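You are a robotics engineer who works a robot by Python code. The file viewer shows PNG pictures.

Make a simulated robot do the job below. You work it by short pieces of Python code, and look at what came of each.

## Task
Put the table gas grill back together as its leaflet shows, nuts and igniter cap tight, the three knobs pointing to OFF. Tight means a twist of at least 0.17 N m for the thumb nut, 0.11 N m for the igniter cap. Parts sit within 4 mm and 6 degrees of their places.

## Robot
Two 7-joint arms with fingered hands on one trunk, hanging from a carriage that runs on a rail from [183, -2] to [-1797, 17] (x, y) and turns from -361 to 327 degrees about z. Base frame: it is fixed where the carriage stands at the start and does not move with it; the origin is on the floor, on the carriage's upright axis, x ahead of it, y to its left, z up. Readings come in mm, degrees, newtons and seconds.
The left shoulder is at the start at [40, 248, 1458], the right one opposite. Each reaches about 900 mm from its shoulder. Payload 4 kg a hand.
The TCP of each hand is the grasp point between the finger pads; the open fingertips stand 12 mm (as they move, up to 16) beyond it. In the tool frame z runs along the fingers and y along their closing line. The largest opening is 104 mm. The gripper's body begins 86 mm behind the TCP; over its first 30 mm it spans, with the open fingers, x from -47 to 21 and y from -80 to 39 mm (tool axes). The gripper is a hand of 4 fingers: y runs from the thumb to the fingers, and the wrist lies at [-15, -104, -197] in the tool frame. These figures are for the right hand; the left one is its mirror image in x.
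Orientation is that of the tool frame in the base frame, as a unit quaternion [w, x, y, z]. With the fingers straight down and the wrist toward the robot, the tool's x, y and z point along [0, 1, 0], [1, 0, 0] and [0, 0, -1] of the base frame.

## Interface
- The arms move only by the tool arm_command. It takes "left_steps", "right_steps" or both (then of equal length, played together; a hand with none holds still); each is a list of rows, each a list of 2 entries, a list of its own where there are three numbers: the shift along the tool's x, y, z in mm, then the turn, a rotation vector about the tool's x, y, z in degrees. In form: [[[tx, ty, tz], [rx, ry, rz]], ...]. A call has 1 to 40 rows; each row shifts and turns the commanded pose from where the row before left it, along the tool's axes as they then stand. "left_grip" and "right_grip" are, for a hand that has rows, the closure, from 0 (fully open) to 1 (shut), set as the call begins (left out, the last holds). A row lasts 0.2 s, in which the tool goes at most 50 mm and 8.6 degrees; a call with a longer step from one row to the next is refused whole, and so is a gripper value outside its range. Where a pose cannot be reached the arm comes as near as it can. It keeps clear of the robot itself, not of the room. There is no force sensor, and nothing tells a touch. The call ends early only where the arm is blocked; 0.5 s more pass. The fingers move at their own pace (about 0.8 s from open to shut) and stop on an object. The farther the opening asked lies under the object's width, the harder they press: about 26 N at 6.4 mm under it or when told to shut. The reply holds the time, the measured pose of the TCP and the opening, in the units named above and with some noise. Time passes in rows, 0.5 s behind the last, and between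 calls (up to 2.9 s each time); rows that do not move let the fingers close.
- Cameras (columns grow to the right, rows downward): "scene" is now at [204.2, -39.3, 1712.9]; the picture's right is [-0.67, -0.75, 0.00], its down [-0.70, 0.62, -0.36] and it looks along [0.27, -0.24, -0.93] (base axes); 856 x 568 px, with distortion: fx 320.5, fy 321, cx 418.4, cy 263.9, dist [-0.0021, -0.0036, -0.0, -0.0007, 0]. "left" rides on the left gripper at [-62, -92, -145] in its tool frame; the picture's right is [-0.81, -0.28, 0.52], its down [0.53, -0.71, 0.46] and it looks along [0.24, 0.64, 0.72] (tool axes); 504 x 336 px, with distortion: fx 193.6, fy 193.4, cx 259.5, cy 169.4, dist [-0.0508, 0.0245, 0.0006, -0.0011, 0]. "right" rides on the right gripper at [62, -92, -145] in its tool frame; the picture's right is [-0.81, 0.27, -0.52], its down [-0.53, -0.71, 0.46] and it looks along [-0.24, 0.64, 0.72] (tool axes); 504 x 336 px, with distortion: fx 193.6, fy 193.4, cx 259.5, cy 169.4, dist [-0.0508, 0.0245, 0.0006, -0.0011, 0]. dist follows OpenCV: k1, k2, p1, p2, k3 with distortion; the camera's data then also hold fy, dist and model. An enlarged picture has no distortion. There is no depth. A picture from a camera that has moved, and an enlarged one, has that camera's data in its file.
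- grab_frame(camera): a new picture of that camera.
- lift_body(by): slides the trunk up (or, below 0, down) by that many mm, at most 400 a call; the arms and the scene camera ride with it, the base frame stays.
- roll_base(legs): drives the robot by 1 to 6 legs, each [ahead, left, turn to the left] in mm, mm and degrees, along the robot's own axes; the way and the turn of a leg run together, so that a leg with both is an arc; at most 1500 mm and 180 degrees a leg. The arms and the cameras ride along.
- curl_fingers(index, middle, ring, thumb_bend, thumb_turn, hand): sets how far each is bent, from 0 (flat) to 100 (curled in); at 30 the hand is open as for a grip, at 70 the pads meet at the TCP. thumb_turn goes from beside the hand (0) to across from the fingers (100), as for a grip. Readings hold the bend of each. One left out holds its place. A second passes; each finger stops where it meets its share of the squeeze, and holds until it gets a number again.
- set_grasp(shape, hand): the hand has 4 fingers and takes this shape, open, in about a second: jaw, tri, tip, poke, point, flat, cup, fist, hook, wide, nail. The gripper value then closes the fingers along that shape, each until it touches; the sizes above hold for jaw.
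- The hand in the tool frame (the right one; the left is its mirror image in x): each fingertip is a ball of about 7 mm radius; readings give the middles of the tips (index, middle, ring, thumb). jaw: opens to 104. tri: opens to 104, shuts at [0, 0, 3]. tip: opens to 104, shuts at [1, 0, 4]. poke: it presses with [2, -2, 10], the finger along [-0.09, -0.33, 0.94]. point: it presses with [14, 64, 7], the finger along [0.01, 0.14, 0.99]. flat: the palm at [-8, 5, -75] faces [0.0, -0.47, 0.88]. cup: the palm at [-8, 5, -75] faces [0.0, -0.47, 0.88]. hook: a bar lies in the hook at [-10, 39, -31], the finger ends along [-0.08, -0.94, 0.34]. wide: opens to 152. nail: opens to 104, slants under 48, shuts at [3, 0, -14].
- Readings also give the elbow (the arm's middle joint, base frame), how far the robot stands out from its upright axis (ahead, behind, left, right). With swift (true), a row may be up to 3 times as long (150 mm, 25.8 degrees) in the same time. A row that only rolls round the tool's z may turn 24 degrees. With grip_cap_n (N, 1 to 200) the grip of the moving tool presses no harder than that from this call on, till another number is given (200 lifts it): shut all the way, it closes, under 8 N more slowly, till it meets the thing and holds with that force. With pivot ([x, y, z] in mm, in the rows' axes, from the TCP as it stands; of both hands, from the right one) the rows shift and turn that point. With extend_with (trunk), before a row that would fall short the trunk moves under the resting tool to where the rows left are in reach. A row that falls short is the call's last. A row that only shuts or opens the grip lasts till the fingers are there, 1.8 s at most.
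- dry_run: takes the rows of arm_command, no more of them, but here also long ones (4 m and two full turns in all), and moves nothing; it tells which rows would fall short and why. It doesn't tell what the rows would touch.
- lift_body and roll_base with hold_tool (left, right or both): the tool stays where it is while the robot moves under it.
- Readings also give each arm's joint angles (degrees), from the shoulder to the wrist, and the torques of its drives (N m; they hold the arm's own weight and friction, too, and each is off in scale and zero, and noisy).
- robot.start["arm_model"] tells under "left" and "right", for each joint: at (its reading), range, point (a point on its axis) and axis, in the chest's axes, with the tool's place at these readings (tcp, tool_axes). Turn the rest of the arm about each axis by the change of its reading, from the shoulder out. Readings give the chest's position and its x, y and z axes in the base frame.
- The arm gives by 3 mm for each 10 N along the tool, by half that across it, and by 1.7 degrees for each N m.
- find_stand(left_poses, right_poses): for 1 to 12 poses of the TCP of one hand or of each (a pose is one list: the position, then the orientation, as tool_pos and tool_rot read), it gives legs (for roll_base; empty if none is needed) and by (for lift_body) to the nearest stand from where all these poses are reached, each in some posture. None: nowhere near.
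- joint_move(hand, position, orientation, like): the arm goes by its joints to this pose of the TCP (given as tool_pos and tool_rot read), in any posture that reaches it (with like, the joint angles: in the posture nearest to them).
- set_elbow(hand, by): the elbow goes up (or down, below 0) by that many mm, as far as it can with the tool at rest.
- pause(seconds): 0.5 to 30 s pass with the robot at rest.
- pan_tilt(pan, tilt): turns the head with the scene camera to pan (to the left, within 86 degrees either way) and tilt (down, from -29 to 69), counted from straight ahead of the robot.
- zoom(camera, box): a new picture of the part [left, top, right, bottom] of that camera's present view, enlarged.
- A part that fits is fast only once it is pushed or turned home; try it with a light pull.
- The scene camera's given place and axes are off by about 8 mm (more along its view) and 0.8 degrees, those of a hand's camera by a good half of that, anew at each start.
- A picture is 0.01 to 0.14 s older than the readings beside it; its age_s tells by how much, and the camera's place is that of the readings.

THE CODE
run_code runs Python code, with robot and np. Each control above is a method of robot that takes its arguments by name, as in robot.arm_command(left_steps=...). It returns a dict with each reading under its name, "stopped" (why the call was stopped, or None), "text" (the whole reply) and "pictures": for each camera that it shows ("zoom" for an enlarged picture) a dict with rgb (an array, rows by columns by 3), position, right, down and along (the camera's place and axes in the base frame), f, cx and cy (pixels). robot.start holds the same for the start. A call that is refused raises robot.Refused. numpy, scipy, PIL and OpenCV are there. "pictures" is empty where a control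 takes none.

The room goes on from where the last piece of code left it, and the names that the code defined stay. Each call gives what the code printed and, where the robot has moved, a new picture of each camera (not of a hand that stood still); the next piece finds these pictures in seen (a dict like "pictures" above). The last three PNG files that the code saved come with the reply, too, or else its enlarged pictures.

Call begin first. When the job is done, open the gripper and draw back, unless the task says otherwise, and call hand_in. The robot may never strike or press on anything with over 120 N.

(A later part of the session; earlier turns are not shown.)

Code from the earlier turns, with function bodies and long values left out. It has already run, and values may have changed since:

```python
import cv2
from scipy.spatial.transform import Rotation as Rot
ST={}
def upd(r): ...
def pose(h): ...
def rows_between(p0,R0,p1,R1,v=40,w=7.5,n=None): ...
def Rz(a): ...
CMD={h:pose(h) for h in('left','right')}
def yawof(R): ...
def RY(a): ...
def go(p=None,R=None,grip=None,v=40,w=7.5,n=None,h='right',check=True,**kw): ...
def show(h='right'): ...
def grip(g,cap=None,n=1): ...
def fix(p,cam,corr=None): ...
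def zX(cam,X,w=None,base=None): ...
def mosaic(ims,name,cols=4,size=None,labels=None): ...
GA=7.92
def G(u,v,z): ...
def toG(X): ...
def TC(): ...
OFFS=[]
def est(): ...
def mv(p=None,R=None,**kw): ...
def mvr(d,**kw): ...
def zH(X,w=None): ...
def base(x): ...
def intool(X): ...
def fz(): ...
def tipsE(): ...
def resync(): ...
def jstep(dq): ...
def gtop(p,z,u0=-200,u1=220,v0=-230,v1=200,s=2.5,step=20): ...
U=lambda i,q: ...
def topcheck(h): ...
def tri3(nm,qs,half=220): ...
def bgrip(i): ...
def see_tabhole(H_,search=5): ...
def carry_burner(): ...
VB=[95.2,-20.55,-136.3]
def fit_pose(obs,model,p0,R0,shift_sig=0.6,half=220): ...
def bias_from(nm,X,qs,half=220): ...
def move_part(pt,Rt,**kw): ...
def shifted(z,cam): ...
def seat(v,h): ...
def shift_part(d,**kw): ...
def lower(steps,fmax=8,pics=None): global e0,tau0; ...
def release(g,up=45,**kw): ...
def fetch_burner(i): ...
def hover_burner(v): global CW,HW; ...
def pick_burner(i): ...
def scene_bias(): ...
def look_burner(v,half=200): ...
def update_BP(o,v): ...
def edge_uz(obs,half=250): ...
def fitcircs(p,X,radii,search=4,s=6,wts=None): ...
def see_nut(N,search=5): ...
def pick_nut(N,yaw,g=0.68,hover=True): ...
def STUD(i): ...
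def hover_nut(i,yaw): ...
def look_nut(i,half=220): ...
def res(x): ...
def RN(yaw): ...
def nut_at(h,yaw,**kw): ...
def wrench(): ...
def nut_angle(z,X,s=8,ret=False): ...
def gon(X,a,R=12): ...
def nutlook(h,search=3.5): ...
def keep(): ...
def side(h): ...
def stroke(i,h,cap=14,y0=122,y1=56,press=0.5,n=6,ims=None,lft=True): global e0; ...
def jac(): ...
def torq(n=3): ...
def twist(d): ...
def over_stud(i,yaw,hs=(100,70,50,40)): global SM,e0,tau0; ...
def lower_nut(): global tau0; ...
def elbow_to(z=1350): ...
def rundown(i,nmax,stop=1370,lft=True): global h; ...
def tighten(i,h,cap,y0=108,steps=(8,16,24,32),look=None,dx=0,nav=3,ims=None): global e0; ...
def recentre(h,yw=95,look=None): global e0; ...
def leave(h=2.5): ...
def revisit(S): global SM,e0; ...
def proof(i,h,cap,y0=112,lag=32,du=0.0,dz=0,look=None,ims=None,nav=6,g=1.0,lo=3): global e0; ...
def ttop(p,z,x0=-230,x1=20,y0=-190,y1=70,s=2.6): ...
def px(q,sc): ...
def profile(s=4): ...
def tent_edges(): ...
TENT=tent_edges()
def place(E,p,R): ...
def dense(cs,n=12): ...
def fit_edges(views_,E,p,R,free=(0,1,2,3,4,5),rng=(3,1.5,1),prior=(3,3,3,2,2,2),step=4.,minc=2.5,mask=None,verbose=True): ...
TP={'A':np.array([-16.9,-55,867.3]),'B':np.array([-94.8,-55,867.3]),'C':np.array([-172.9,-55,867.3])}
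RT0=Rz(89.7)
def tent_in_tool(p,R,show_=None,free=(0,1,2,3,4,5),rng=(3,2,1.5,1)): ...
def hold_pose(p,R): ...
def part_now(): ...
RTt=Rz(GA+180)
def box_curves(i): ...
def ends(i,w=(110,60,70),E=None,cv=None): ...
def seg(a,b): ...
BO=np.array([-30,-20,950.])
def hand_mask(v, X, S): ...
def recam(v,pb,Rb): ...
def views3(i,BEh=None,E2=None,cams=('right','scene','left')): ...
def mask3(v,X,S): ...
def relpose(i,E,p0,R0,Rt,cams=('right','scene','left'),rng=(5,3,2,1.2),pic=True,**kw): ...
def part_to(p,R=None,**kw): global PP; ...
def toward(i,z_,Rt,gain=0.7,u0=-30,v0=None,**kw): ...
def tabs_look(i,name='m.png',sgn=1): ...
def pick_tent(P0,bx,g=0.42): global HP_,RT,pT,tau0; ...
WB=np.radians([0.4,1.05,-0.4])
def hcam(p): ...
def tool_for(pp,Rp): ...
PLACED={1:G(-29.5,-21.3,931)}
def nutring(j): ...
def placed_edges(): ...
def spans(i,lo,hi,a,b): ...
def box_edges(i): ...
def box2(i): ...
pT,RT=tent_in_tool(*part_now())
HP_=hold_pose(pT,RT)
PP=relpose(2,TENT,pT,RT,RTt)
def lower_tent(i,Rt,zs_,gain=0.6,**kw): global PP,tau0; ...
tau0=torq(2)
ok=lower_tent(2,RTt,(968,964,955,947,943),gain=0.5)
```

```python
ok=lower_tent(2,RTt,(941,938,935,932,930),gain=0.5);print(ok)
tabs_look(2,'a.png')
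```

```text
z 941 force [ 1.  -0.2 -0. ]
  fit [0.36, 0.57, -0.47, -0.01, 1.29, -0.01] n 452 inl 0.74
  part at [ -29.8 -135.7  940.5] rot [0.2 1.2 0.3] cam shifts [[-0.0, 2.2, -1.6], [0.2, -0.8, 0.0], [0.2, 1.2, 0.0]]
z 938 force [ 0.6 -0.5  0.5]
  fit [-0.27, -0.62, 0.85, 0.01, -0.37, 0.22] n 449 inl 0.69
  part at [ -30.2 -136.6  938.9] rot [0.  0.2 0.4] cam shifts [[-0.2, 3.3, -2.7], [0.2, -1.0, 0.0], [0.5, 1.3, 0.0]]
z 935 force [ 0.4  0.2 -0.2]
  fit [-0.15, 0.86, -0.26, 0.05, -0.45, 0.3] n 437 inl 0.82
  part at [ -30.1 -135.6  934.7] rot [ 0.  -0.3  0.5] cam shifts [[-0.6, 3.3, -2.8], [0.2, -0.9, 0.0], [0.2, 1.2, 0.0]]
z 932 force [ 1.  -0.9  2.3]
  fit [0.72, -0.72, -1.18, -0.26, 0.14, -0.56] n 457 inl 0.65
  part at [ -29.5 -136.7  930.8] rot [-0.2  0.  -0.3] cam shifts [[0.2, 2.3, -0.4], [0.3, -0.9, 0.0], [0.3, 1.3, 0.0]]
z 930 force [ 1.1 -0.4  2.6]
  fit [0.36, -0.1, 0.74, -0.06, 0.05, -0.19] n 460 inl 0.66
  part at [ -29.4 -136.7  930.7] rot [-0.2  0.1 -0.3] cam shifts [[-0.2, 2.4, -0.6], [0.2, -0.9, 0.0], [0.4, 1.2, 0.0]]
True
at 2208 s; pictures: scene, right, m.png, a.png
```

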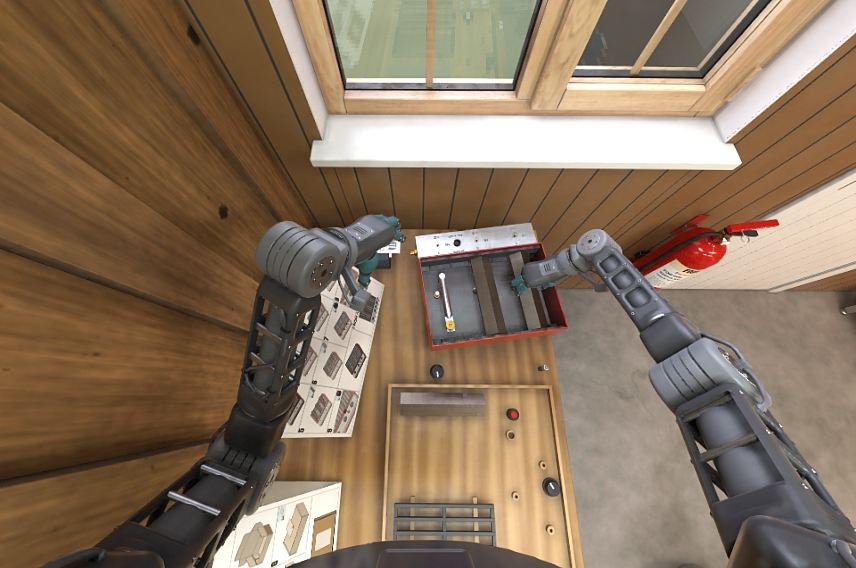

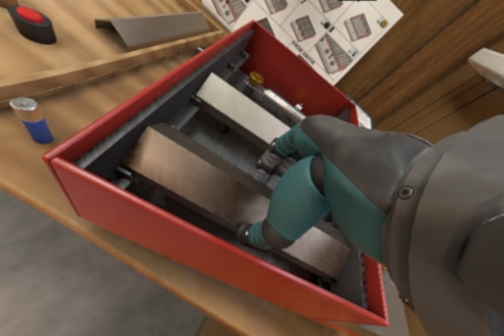

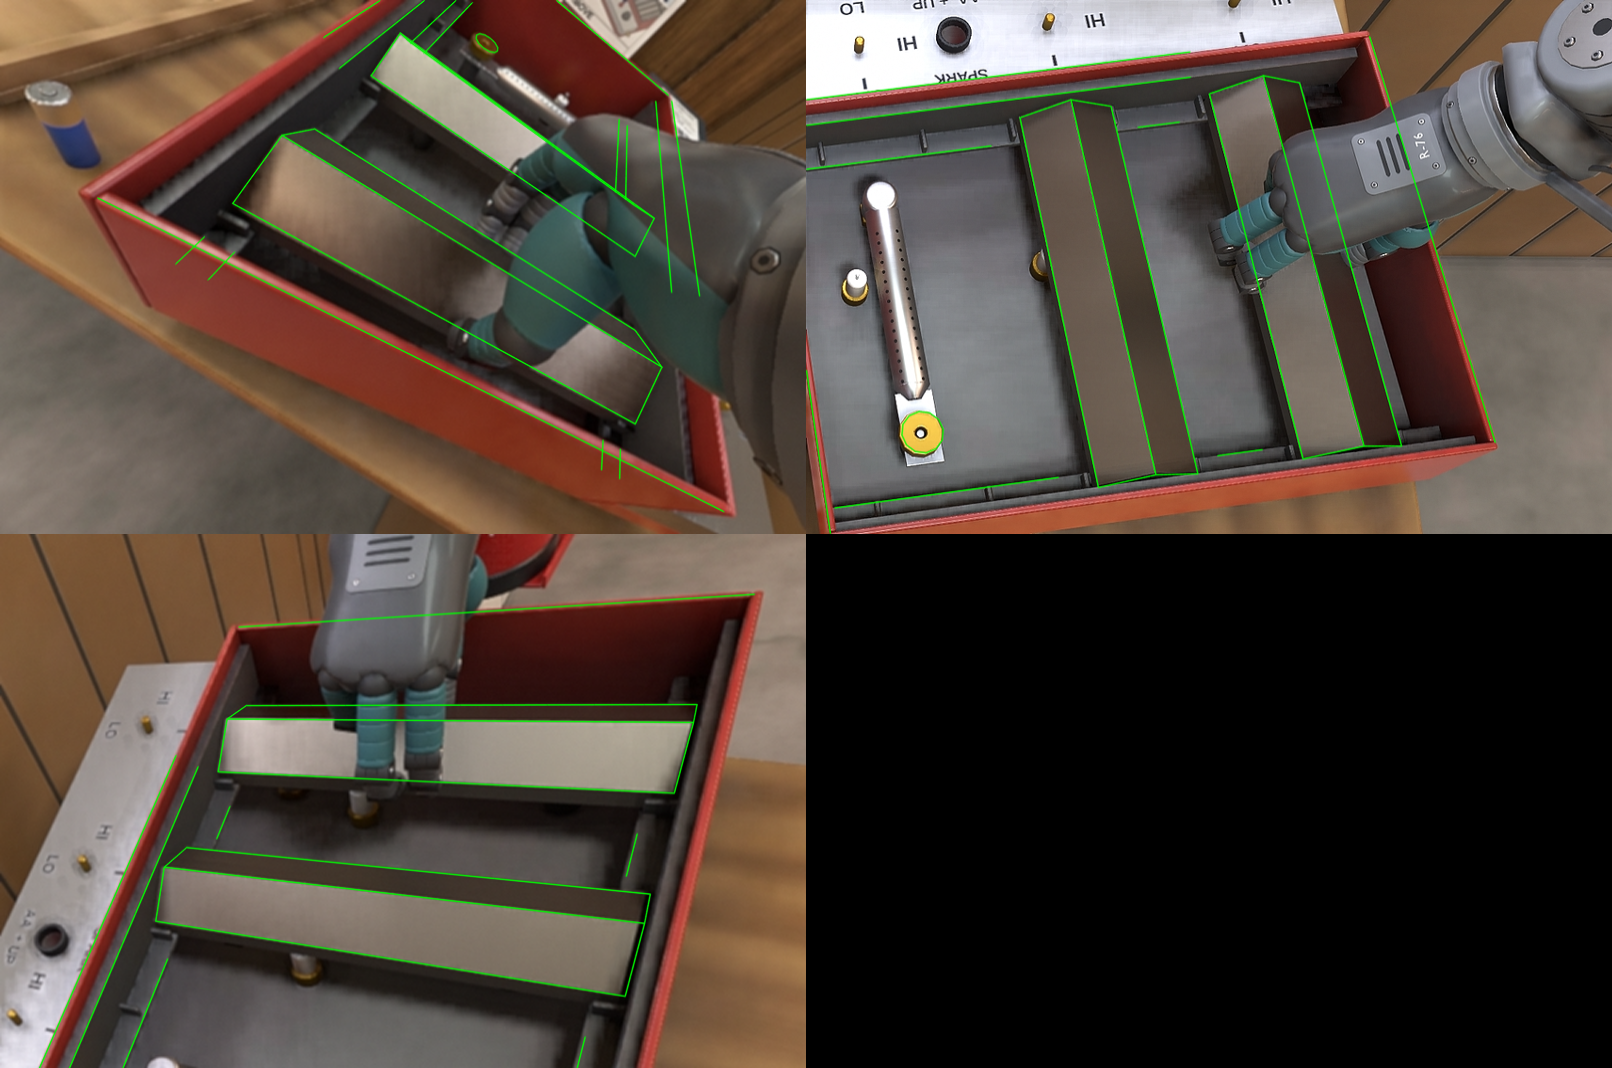

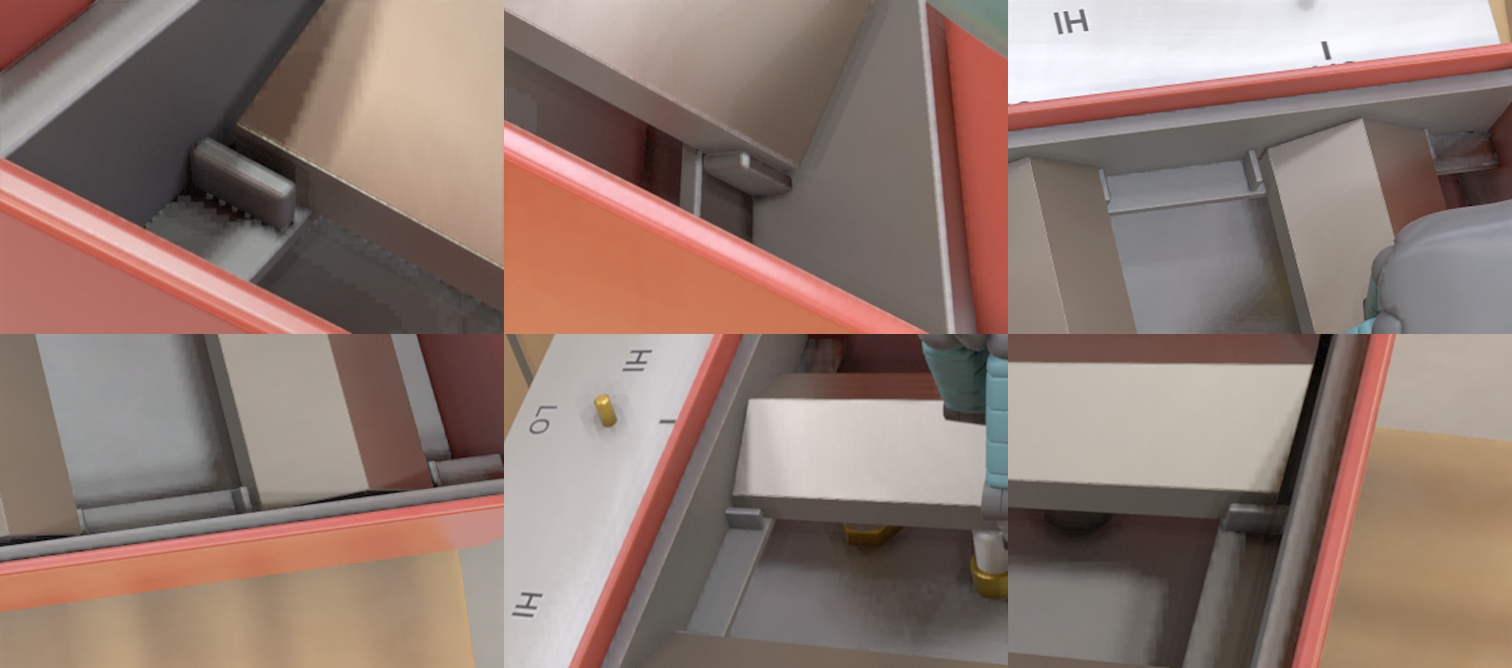

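```python
grip(0.42,n=3)
go(CMD['right'][0]+[0,0,25],v=8);go(CMD['right'][0]+[0,0,25],v=12);resync();mvr([0,0,12],v=6);mvr([0,0,12],v=6)
PP=relpose(2,TENT,G(-30,VB[2],931),RTt,RTt,pic=False);PLACED[2]=PP[0].copy()
mv([230,-200,1060],RY(GA+90),v=30);mv([230,-200,1060],RY(0))
base(-400);show()
tg=G(-30,VB[0],1060);p0,R0=CMD['right']
def dry(path):
    p0,R0=CMD['right'];rows=[]
    for p1,R1 in path: rows+=rows_between(p0,R0,np.array(p1,float),R1,60,12);p0,R0=np.array(p1,float),R1
    return robot.dry_run(right_steps=rows)['text']
print(dry([(G(-30,VB[1],1060),RY(0)),(G(-30,VB[1],1060),RY(GA-90)),(tg,RY(GA-90)),(G(-30,VB[0],942),RY(GA-90))]))
```

```text
fit [0.78, -0.32, 0.15, -0.9, -0.12, -0.42] n 517 inl 0.65
  part at [ -29.3 -136.7  931.1] rot [-0.9  0.  -0.4] cam shifts [[0.9, 2.4, -2.4], [0.1, -1.0, 0.0], [0.4, 1.3, 0.0]]
base [-400.3    3.7 1557.7] hd 0.06 [526.0, 94.0, 337.0, 519.0]
t 2219.4 pos [  43.2 -199.1 1058.6] yaw 0.2 err [0. 0. 0.] [0.0, 0.0, 0.0] open 59.5 q [-0.5, 38.7, -35.1, 113.1, 3.5, -61.0, 48.5] elb [-335.9, -435.2, 1294.8]
right hand would fall short: row 11, 12, 13, 14, 15 (row 11: joint 4 at its end (1 is at the shoulder); short by 2.0 mm and 3.0 degrees; the last pose is in reach with the trunk moved by -200.0 mm; with extend_with the robot looks for a place from which the rows are in reach)
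right fingertips at the last pose, as now bent (base frame): [[262.0, -104.0, 939.0], [244.0, -108.0, 939.0], [222.0, -66.0, 999.0], [243.0, -31.0, 940.0]]
at 2219 s; pictures: scene, right, left, 6956_zoom.png, 6958_zoom.png, 6960_zoom.png
```

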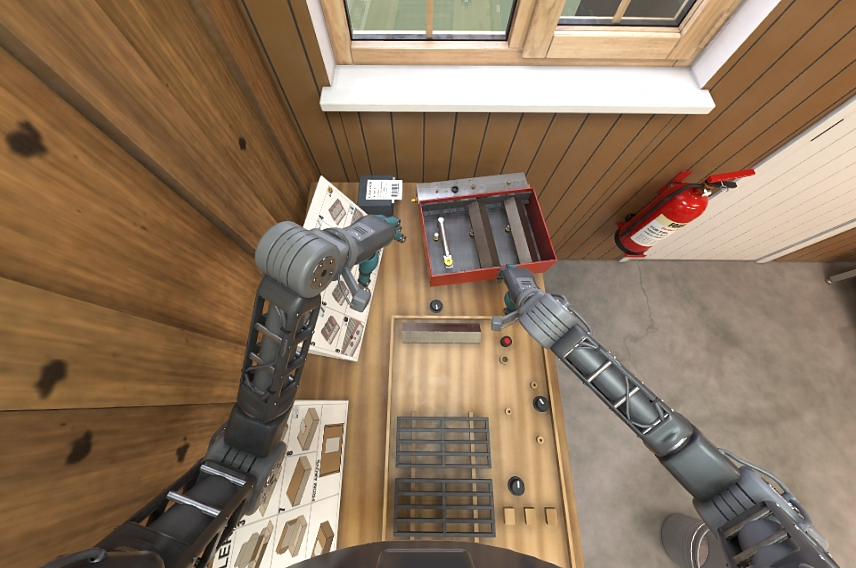

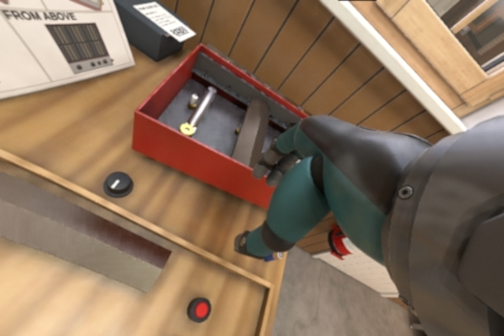

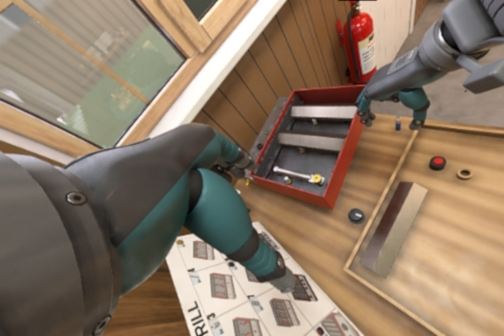

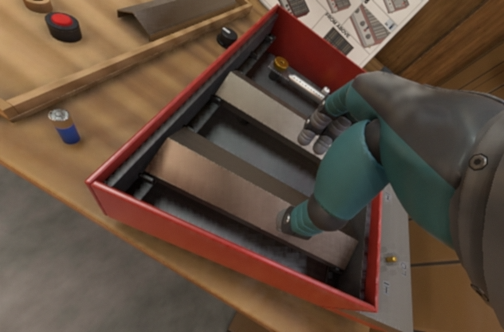

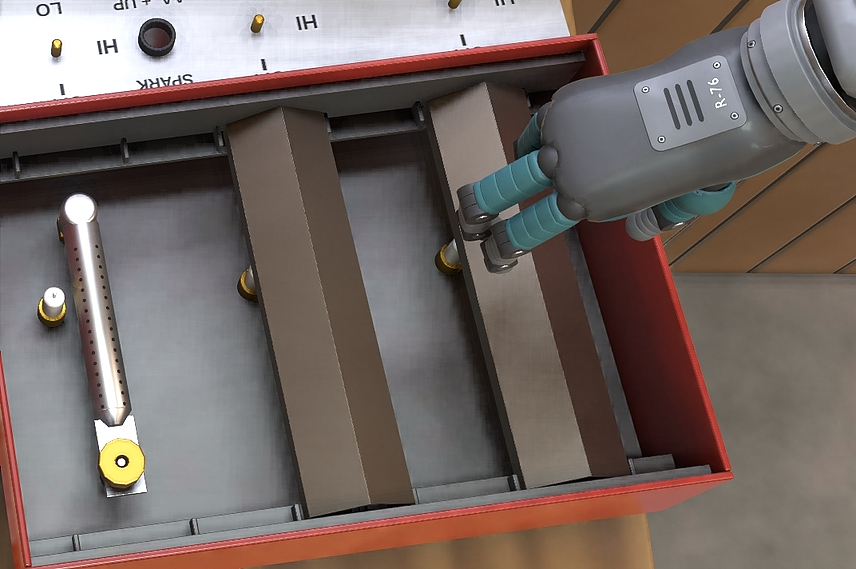

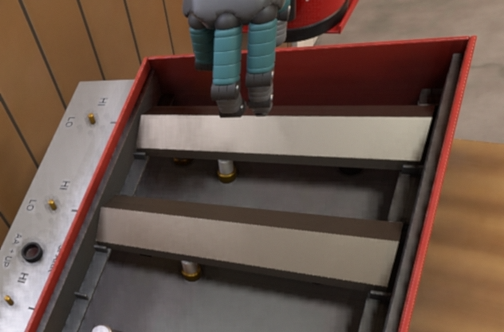

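```python
print(ST['left_tool_pos'],np.round(np.array(ST['left_fingertips'])@pose('left')[1].T+pose('left')[0]).tolist(),ST['left_elbow'])
for bx in(-300,-250,-200,-150,-100):
    d=np.array([-400-bx,0,0])
    print(bx,dry([(G(-30,VB[1],1020)+d,RY(0)),(G(-30,VB[1],1010)+d,RY(GA-90)),(G(-30,VB[0],1003)+d,RY(GA-90)),(G(-30,VB[0],942)+d,RY(GA-90))]).split('\n')[0])
```

```text
[48.7, 76.0, 1261.2] [[94.0, 39.0, 1259.0], [104.0, 53.0, 1257.0], [114.0, 67.0, 1260.0], [-1.0, 108.0, 1258.0]] [-281.5, 274.9, 1241.6]
-300 right hand would fall short: row 14 (row 14: the arm is stretched; short by 21.0 mm and 0.0 degrees; the last pose is in reach with the trunk moved by -50.0 mm; with extend_with the robot looks for a place from which the rows are in reach)
-250 every row is in reach
-200 every row is in reach
-150 every row is in reach
-100 every row is in reach
at 2219 s; pictures: scene
```

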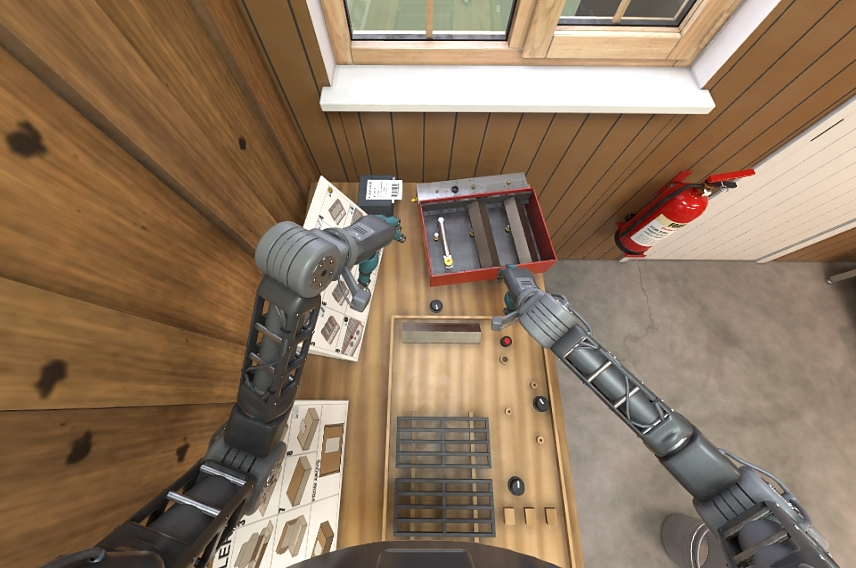

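```python
base(-450)
P0=TP['A']+[0.5,1,0];grip(0.42,cap=11,n=2)
mv([P0[0]-10,P0[1],1060],RY(0));elbow_to(1340);resync()
for zz in(1000,960,935,920): mv([P0[0]-10,P0[1],zz],RY(-0.3),v=25)
ims=[];pT,RT=tent_in_tool(P0,RT0,ims,rng=(5,3,2,1.5,1));t=intool(pT);print(pT)
# finger ball 26 mm ahead of the ridge, 22 mm over the floor
mvr([t[1]+26-37,t[0],-10],v=8);tau0=torq(2);mvr([0,0,-(t[2]-10-4-23)],v=3);print(fz(),tipsE()[:2])
for k in range(3):
    mvr([-10,0,0],v=3);print(fz());
mvr([0,0,25],v=8)
pT,RT=tent_in_tool(P0-[26,0,0],RT0,ims,rng=(8,5,3,2,1.5,1));print(pT);mosaic(ims,'m.png',2)
```

```text
base [-449.4    5.2 1559. ] hd 0.06 [526.0, 94.0, 337.0, 519.0]
elbow [-226.1, -397.3, 1336.2] None
  fit [0.85, -2.28, 2.29, 0.33, 0.26, 0.35] n 208 inl 0.86
  in tool [-2.5 12.2 50.5] long axis [-0.4, -0.3] up [-0.3, 0.2]
[-15.5 -56.3 869.6]
[-0.1 -0.   0.9] [[ 11.1 -46.3 892.5]
 [ 11.7 -64.8 893.2]]
[2.5 0.2 2.1]
[4.1 0.9 0.7]
[4.9 0.4 3.7]
  fit [6.12, -0.78, 3.4, 0.2, -0.22, -2.6] n 205 inl 0.89
  in tool [ 1.1 18.6 51.5] long axis [2.5, -0.2] up [-0.2, -0.2]
[-36.3 -54.8 870.7]
at 2235 s; pictures: scene, right, left, m.png
```

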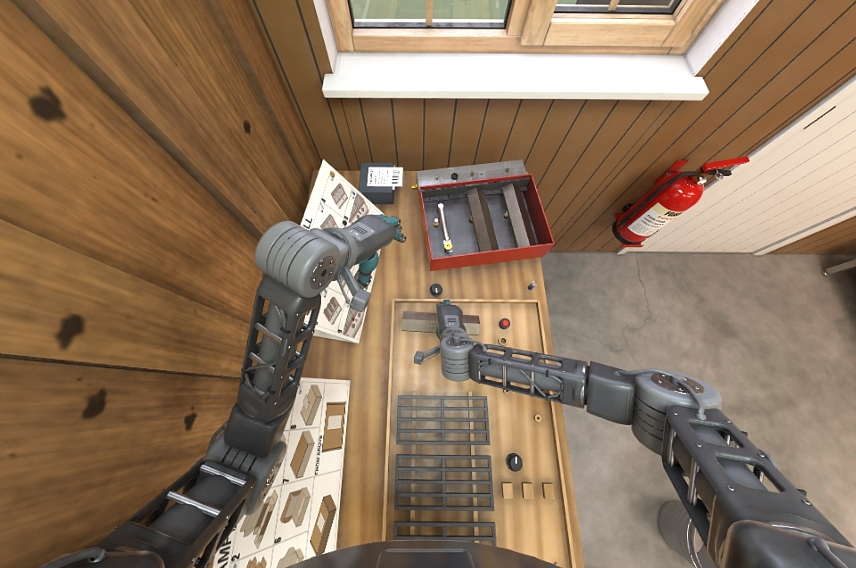

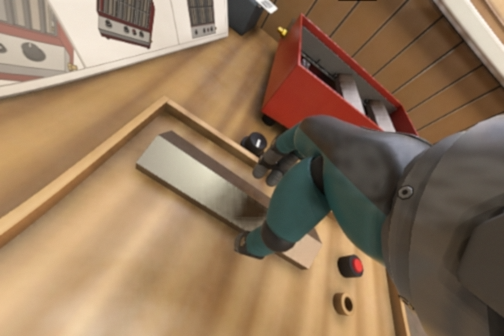

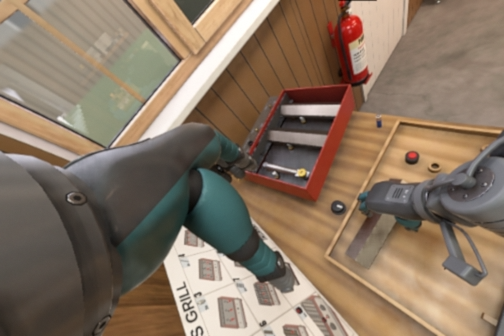

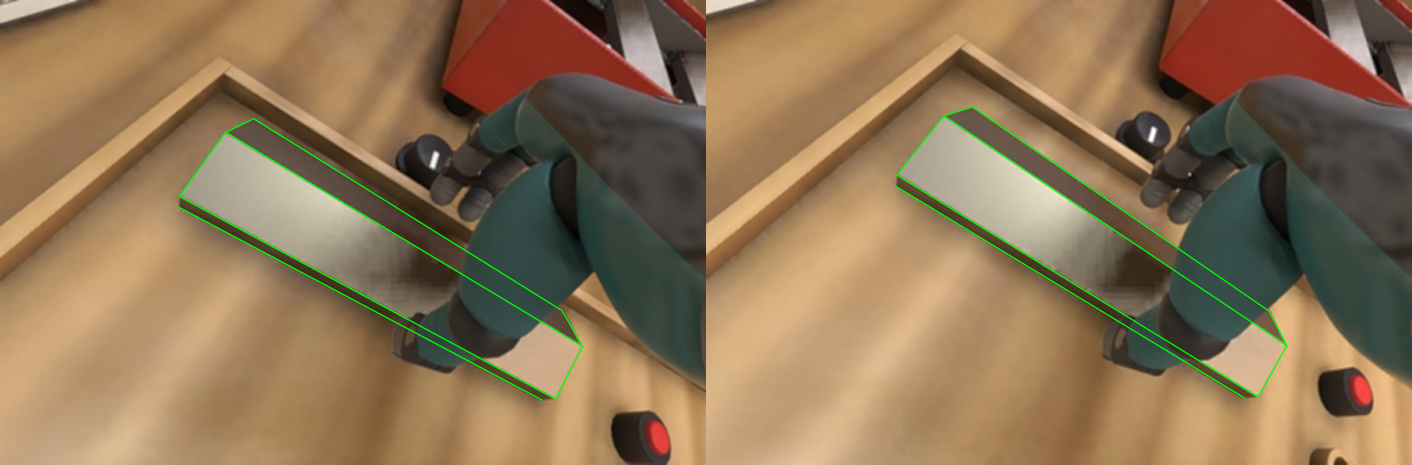

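```python
def pick_tent2(p,R):
    global pT,RT,tau0,HP_
    ims=[];pT,RT=p,R
    yw=np.degrees(np.arctan2(RT[1,0],RT[0,0]))-90
    mv(np.r_[p[:2],918],RY(yw),v=8);mvr([0,0,-8],v=8);pT,RT=tent_in_tool(pT,RT,ims)
    t=intool(pT);mvr(CMD['right'][1]@[t[0],t[1],0]+[0,0,-(t[2]-28)],v=6);pT,RT=tent_in_tool(pT,RT)
    t=intool(pT);mvr(CMD['right'][1]@[t[0]*.7,t[1]*.7,0]+[0,0,-3],v=5);tau0=torq(2)
    left=t[2]-3-11.8
    for k in range(4):
        mvr([0,0,-left/4],v=3);f=fz();print(OFFS[-1][0],f)
        if f[2]>4: break
    pT,RT=tent_in_tool(pT,RT,ims);assert intool(pT)[2]<14.5
    grip(1.0,cap=12,n=4);print(ST['right_opening'],ST['right_fingertips']);pT,RT=tent_in_tool(pT,RT)
    mvr([0,0,8],v=3);pT,RT=tent_in_tool(pT+[0,0,7],RT,ims);HP_=hold_pose(pT,RT);mosaic(ims,'m.png',2)
pick_tent2(pT,RT)
```

```text
fit [-0.22, -0.79, -0.28, -0.11, 0.31, -0.21] n 223 inl 0.89
  in tool [-1.7 -0.5 39.6] long axis [0.1, -0.1] up [-0.1, 0.1]
  fit [0.64, 0.85, -0.84, -0.07, -0.03, -0.0] n 213 inl 0.89
  in tool [ 0.8  0.8 28.6] long axis [0.1, -0.1] up [-0.1, 0.0]
[-0.1  0.7 -0.1] [-0.7  0.1  1.1]
[-1.   1.5 -0.5] [-1.  -0.6  1.3]
[-0.8  1.8  0.6] [-2.6 -1.2  4.4]
  fit [-1.76, -0.13, -1.02, -0.15, -0.07, 0.01] n 211 inl 0.85
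  in tool [ 0.  -0.5 16.2] long axis [0.1, 0.1] up [0.1, -0.1]
Traceback (most recent call last):
  File "code179", line 15, in <module>
    pick_tent2(pT,RT)
    ~~~~~~~~~~^^^^^^^
  File "code179", line 12, in pick_tent2
    pT,RT=tent_in_tool(pT,RT,ims);assert intool(pT)[2]<14.5
                                         ^^^^^^^^^^^^^^^^^^
AssertionError
at 2241 s; pictures: scene, right, 7021_zoom.png, 7025_zoom.png, 7036_zoom.png
```

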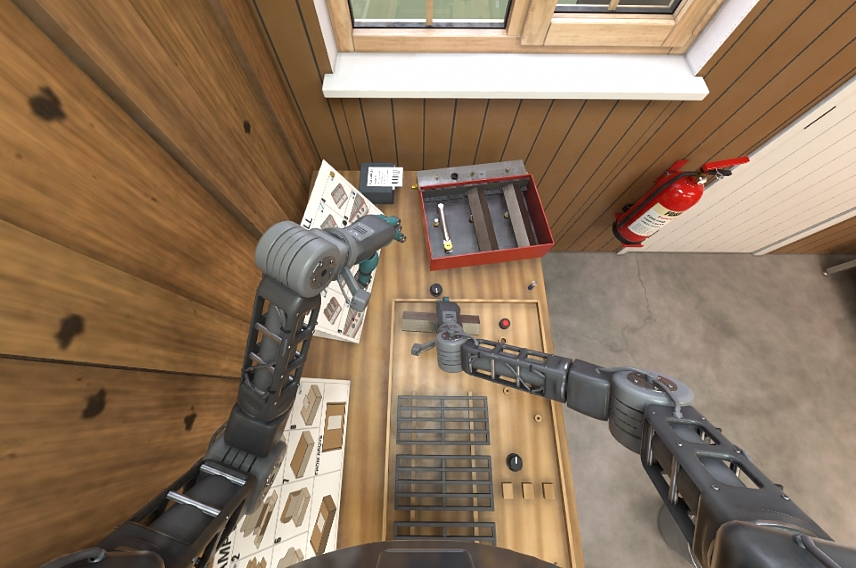

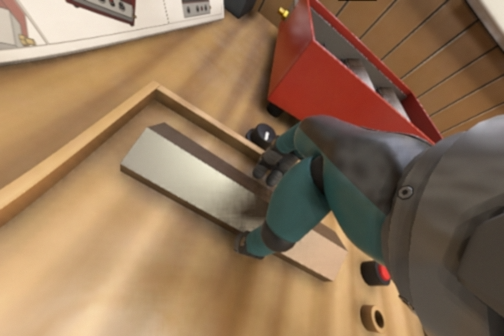

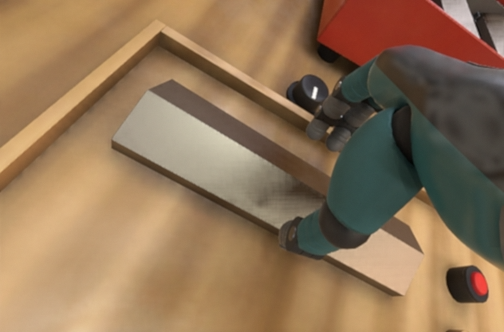

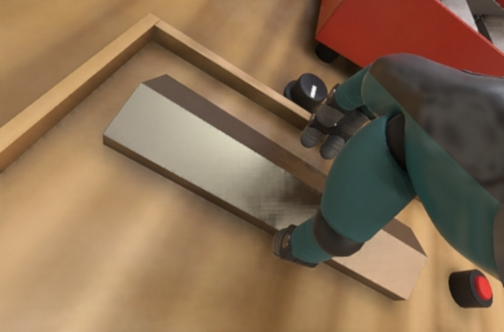

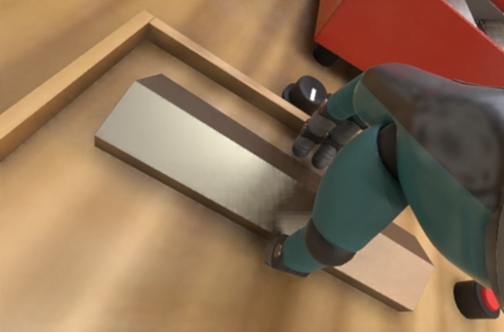

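```python
for k in range(2):
    mvr([0,0,-2],v=2);print(OFFS[-1][0],fz());pT,RT=tent_in_tool(pT,RT)
assert intool(pT)[2]<14
ims=[];grip(1.0,cap=12,n=4);print(ST['right_opening'],ST['right_fingertips']);pT,RT=tent_in_tool(pT,RT,ims)
mvr([0,0,8],v=3);pT,RT=tent_in_tool(pT+[0,0,7],RT,ims);HP_=hold_pose(pT,RT);mosaic(ims,'m.png',2)
```

```text
[-0.1  0.9 -0.5] [-1.8 -0.8  3.6]
  fit [0.18, 0.06, 0.45, 0.01, 0.13, 0.02] n 203 inl 0.87
  in tool [ 0.1 -0.7 13.8] long axis [0.1, 0.1] up [0.1, 0.0]
[0.1 1.3 1. ] [-2.1 -0.9  3.3]
  fit [0.01, 0.29, -0.55, -0.03, -0.07, 0.01] n 206 inl 0.86
  in tool [ 0.2 -0.7 12.7] long axis [0.1, 0.1] up [0.1, -0.0]
50.6 [[8.4, 31.6, 4.1], [-8.4, 31.8, 3.4], [-25.3, -7.1, -61.1], [-0.2, -34.0, 3.4]]
  fit [1.42, 0.01, 0.3, -0.05, -0.06, -0.02] n 206 inl 0.85
  in tool [ 0.2  0.7 12.4] long axis [0.1, 0.1] up [0.1, -0.1]
  fit [0.43, 0.37, 0.33, -0.64, -0.26, 0.11] n 188 inl 0.84
  in tool [ 0.5  1.3 13.1] long axis [0.0, 0.7] up [0.7, -0.4]
at 2245 s; pictures: scene, right, m.png
```

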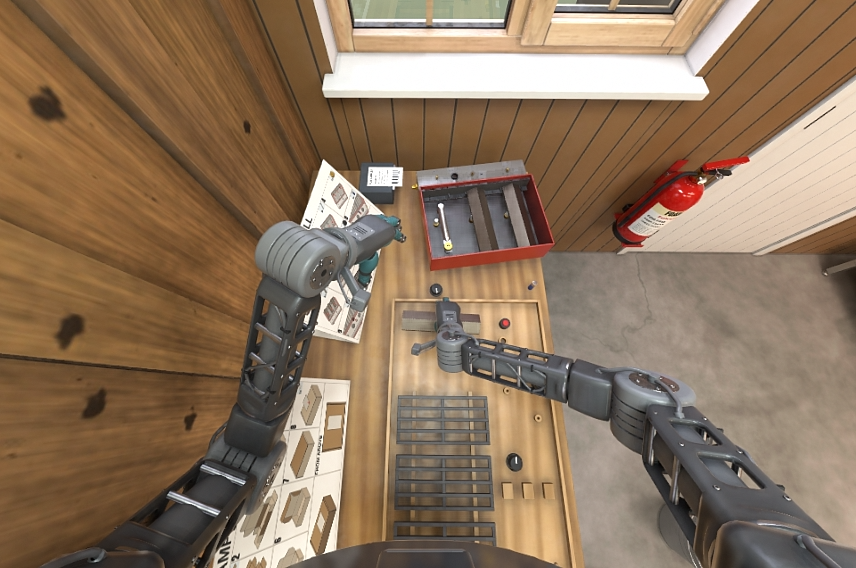

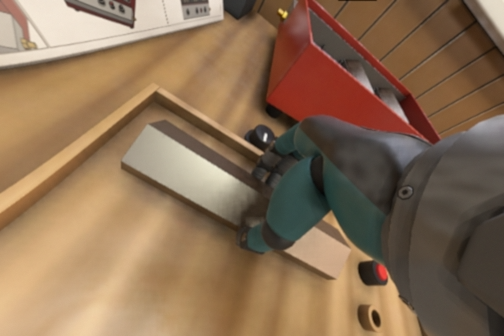

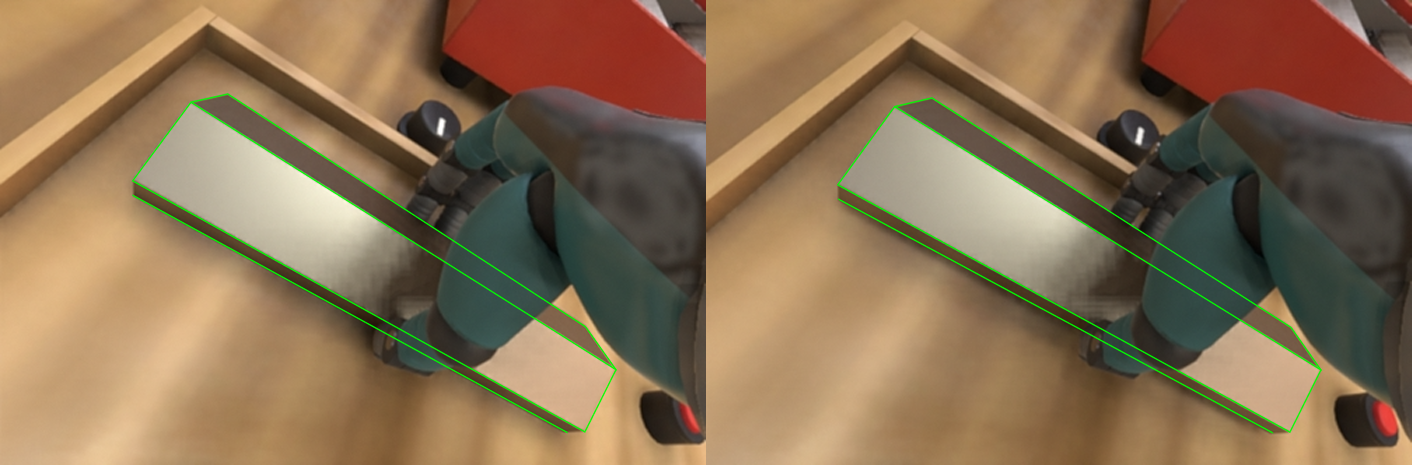

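```python
mvr([0,0,40],v=12);mv([-38,-60,1030],v=25);mv([0,-200,1030],RY(0),v=25)
CMD['left']=pose('left')
for k in range(4):
    go(CMD['left'][0]+[0,5,20],h='left',v=10);print(ST['left_tool_pos'],ST['left_elbow'],ST['stands out'],ST['chest position'])
    if ST['stands out'][2]>360: break
show()
```

```text
[-2.0, 81.4, 1280.7] [-313.8, 302.0, 1251.9] [526.0, 94.0, 364.0, 559.0] [-450.5, 4.2, 1557.9]
t 2249.9 pos [   0.8 -201.4 1030.8] yaw -0.0 err [ 0.8 -1.4  0.8] [0.08, -0.24, 0.0] open 50.4 q [38.8, 52.7, -85.3, 107.0, 6.6, -54.5, 83.5] elb [-270.2, -484.7, 1387.0]
at 2250 s; pictures: scene, right, left
```

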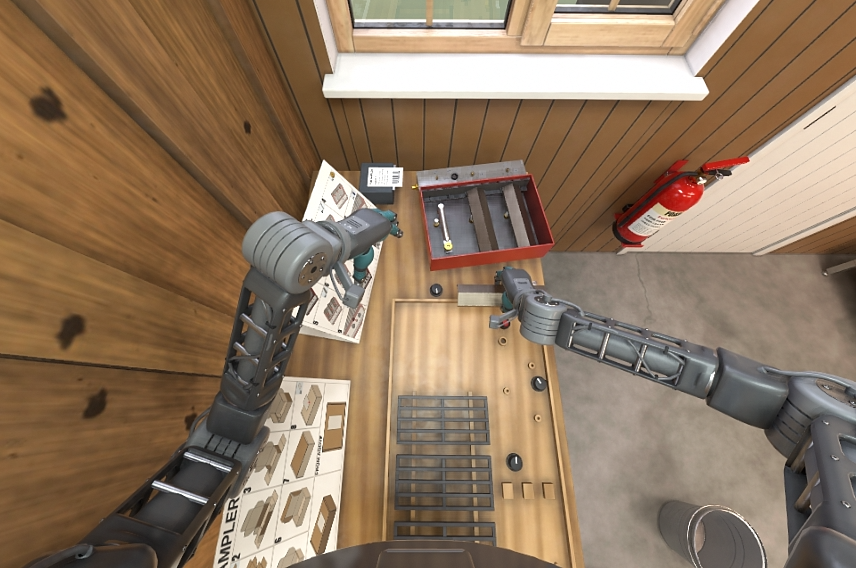

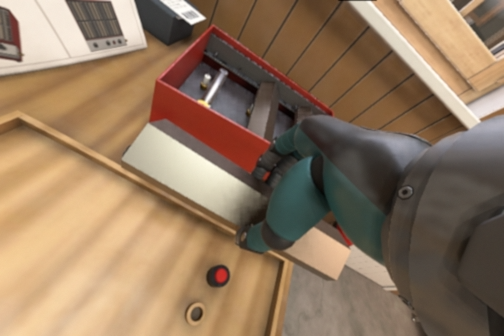

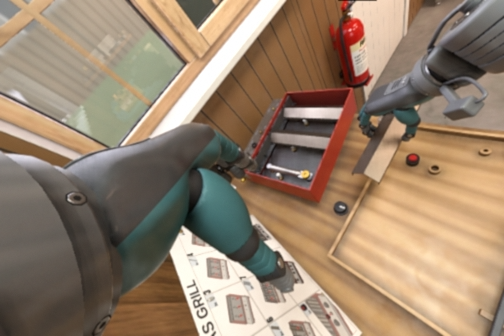

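```python
r=upd(robot.set_elbow(hand='left',by=-8));print(r['stopped'],ST['left_tool_pos'],ST['left_elbow'],ST['stands out'])
```

```text
None [-2.1, 81.3, 1280.4] [-316.0, 285.1, 1247.1] [526.0, 94.0, 348.0, 559.0]
at 2251 s; pictures: scene
```

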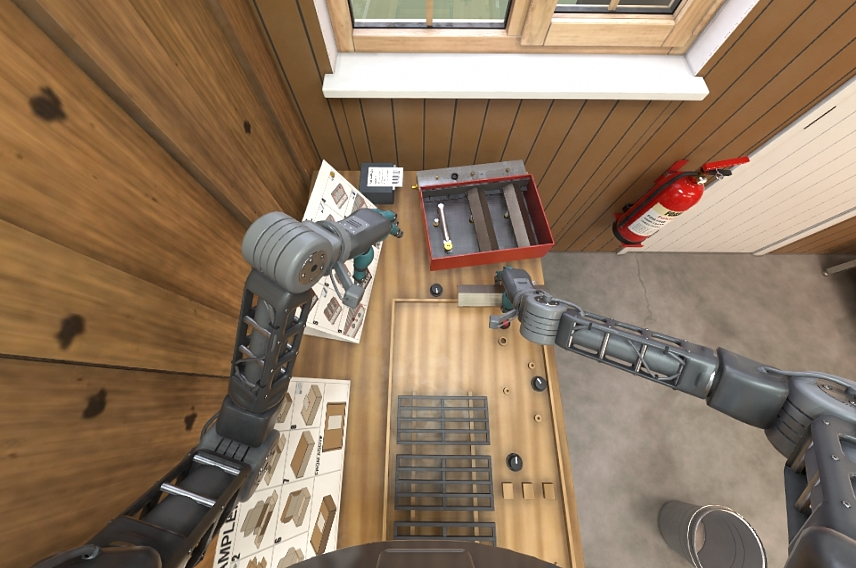

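```python
r=upd(robot.set_elbow(hand='left',by=-3));print(ST['left_elbow'],ST['stands out'])
base(-180)
RTl=Rz(GA)
mv(G(-30,-60,1020),RY(0),v=20);mv(G(-30,-60,1015),RY(-45),w=5);show()
p_,R_=tool_for(G(-30,-20,1000),RTl);print(yawof(R_));mv(p_,R_,w=5,v=15);show()
```

```text
[-318.7, 287.1, 1248.3] [526.0, 94.0, 348.0, 559.0]
base [-182.7    2.2 1557.4] hd 0.26 [526.0, 94.0, 348.0, 559.0]
t 2257.0 pos [ 269.2 -222.8 1014.2] yaw -45.2 err [-0.1  0.8 -0.8] [-0.11, -0.04, -0.23] open 50.4 q [32.2, 41.0, -76.1, 99.6, 7.4, -85.5, 113.1] elb [5.8, -440.3, 1338.2]
-82.03859017351326
t 2259.0 pos [ 261.6 -182.6 1013.7] yaw -81.9 err [-1.3  0.2  0.6] [-0.12, 0.24, 0.19] open 50.4 q [29.4, 24.1, -66.0, 86.3, 11.6, -106.6, 135.8] elb [24.5, -352.3, 1296.8]
at 2259 s; pictures: scene, right, left
```

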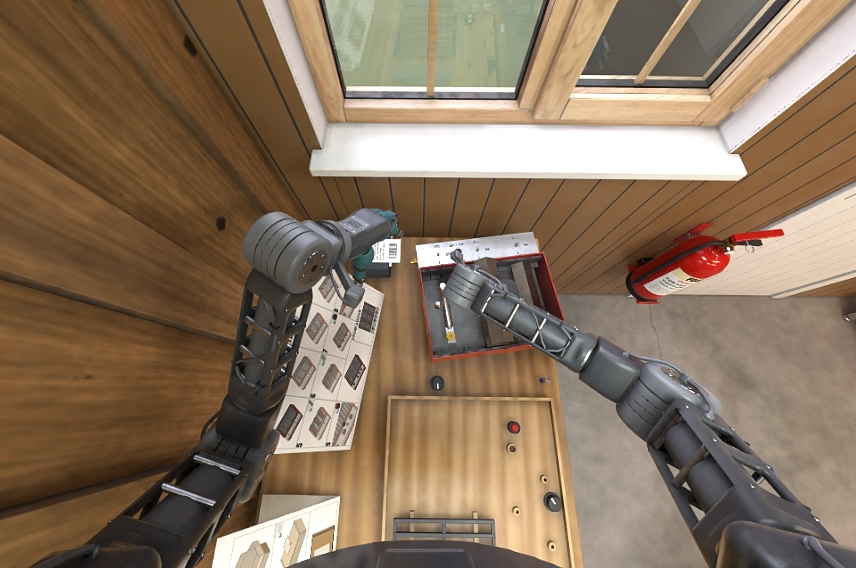

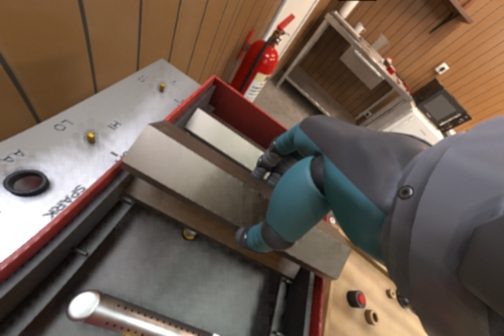

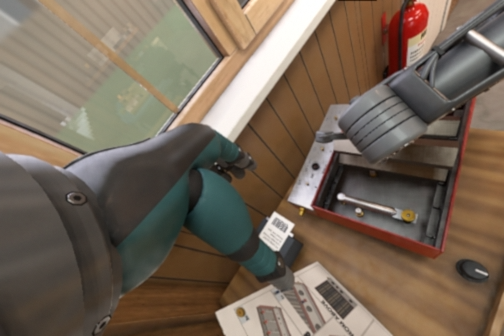

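```python
mv(*tool_for(G(-30,40,995),RTl),v=15);mv(*tool_for(G(-30,VB[0],992),RTl),v=15);show()
mv(*tool_for(G(-30,VB[0],988),RTl),v=5)
print(dry([tool_for(G(-30,VB[0],928),RTl)]).split('\n')[0])
pT,RT=tent_in_tool(*part_now());HP_=hold_pose(pT,RT)
PP=relpose(0,TENT,pT,RT,RTl,cams=('right','scene'))
```

```text
t 2261.8 pos [ 246.9  -68.6 1004.3] yaw -82.1 err [-0.1  0.1 -0.8] [0.01, 0.02, -0.05] open 50.2 q [30.3, 7.6, -69.1, 74.7, 8.0, -109.8, 140.6] elb [29.3, -258.3, 1284.3]
every row is in reach
  fit [-0.1, 0.34, 0.11, -0.63, 0.38, -0.54] n 212 inl 0.73
  in tool [ 0.4  1.  13. ] long axis [0.6, 1.2] up [1.2, -1.0]
  fit [0.56, 0.91, -1.72, -0.31, -0.83, 0.23] n 240 inl 0.66
  part at [-29.4  96.7 985.9] rot [-1.  -0.3 -0.3] cam shifts [[-0.1, -2.9, -1.4], [0.4, -0.5, 0.0]]
at 2262 s; pictures: scene, right, m.png
```

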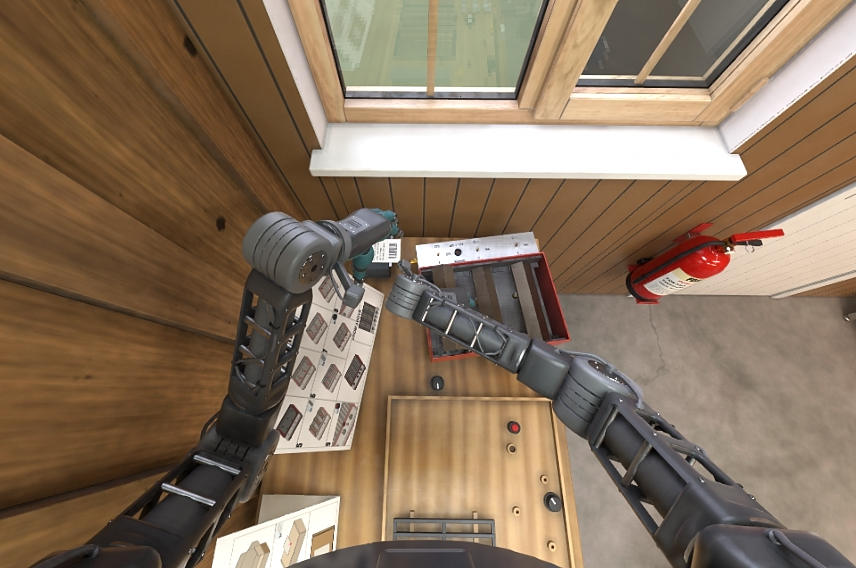

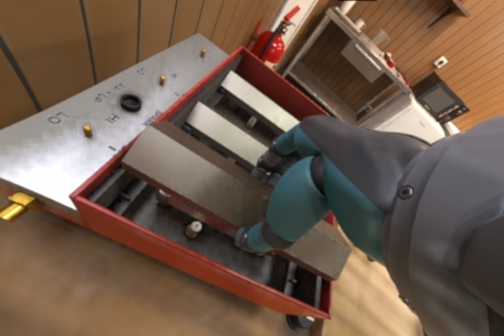

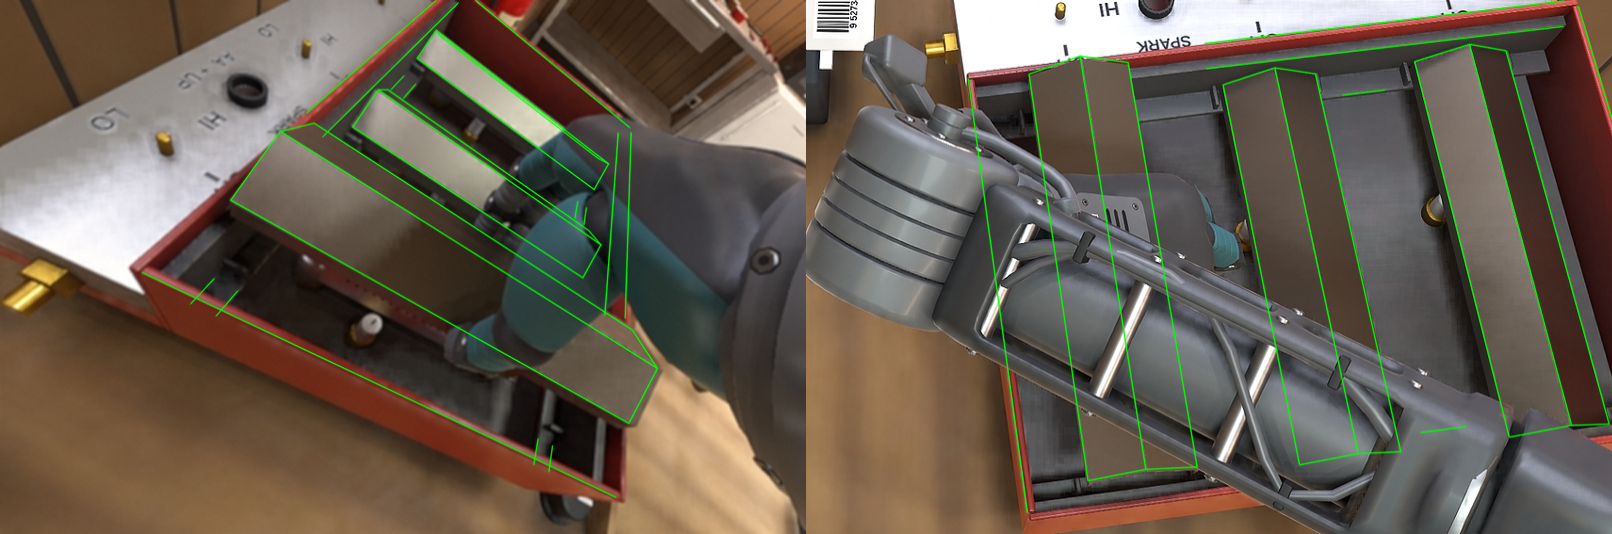

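```python
tau0=torq(2);CS=('right','scene')
ok=lower_tent(0,RTl,(979,974,972),cams=CS)
if ok and abs(toG(PP[0])[0]+30)<1.3: ok=lower_tent(0,RTl,(968,964,955,947,943),gain=0.5,cams=CS)
print(ok);show()
def tabs_look2(i,name):
    out=[]
    for cam,u,s,w_ in(('right',76,1,84),('right',-136,1,84),('scene',76,0,45),('scene',-136,0,45)):
        X=G(u,VB[i]+s*29,938);z=zH(X,w_) if cam=='right' else zX(cam,X,w_);out.append(cv2.resize(np.clip(255*(z['rgb']/255.)**0.6,0,255).astype(np.uint8),(604,400),interpolation=cv2.INTER_AREA))
    mosaic(out,name,2)
tabs_look2(0,'a.png')
```

```text
z 979 force [-0.2  0.   0.7]
  fit [-0.26, -0.08, -1.27, 0.25, -1.21, 0.18] n 247 inl 0.66
  part at [-30.1  95.8 977.7] rot [-0.3 -1.3  0. ] cam shifts [[-2.3, 0.3, 2.2], [0.4, -0.5, 0.0]]
z 974 force [-0.   0.2 -0. ]
  fit [-0.08, 0.61, 1.58, 0.26, 0.12, 0.61] n 263 inl 0.64
  part at [-30.   96.  975.6] rot [ 0.1 -0.5  0.6] cam shifts [[-1.9, -0.6, 0.6], [0.4, -0.5, 0.0]]
z 972 force [ 0.1 -0.6  0.3]
  fit [-1.05, -0.0, -0.82, 0.05, 0.08, 0.43] n 259 inl 0.59
  part at [-31.1  95.7 971.2] rot [ 0.1 -0.1  0.7] cam shifts [[-1.7, -0.2, 2.1], [0.4, -0.4, 0.0]]
z 968 force [-0.5 -0.2  0.1]
  fit [-0.36, -0.17, 0.69, -0.28, 0.81, -0.4] n 262 inl 0.71
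  part at [-30.9  95.3 968.7] rot [-0.1  0.8 -0.1] cam shifts [[-0.9, -1.4, 0.7], [0.4, -0.5, 0.0]]
z 964 force [ 0.1  0.2 -0.5]
  fit [0.63, 0.39, 1.35, -0.02, 0.01, -0.08] n 253 inl 0.66
  part at [-29.8  95.6 965.4] rot [-0.1  0.4 -0.1] cam shifts [[-2.6, -0.4, 1.5], [0.4, -0.4, 0.0]]
z 955 force [-0.3 -0.2  0. ]
  fit [-0.07, -0.62, -0.65, -0.9, 0.14, -0.57] n 255 inl 0.68
  part at [-30.   94.8 954.3] rot [-0.9  0.5 -0.6] cam shifts [[-0.9, -1.4, 0.4], [0.5, -0.5, 0.0]]
z 947 force [-0.6  0.5 -0.2]
  fit [-0.51, 0.47, -0.1, 0.89, -0.07, 0.19] n 249 inl 0.67
  part at [-30.5  95.5 946.9] rot [ 0.4  0.  -0.1] cam shifts [[2.1, -3.0, -1.4], [0.3, -0.4, 0.0]]
z 943 force [-0.7  0.2  0.5]
  fit [-0.09, 0.14, 1.5, 0.26, 0.85, -0.2] n 258 inl 0.75
  part at [-30.3  95.5 944.5] rot [ 0.6  0.8 -0.3] cam shifts [[1.2, -2.0, -0.2], [0.5, -0.5, 0.0]]
True
t 2271.0 pos [246.6 -71.2 958.2] yaw -82.1 err [-1.7 -0.2  0.8] [-0.17, -0.27, 0.03] open 50.1 q [29.8, 5.2, -70.2, 65.3, 8.2, -101.6, 141.2] elb [27.8, -244.9, 1279.0]
at 2271 s; pictures: scene, right, m.png, a.png
```

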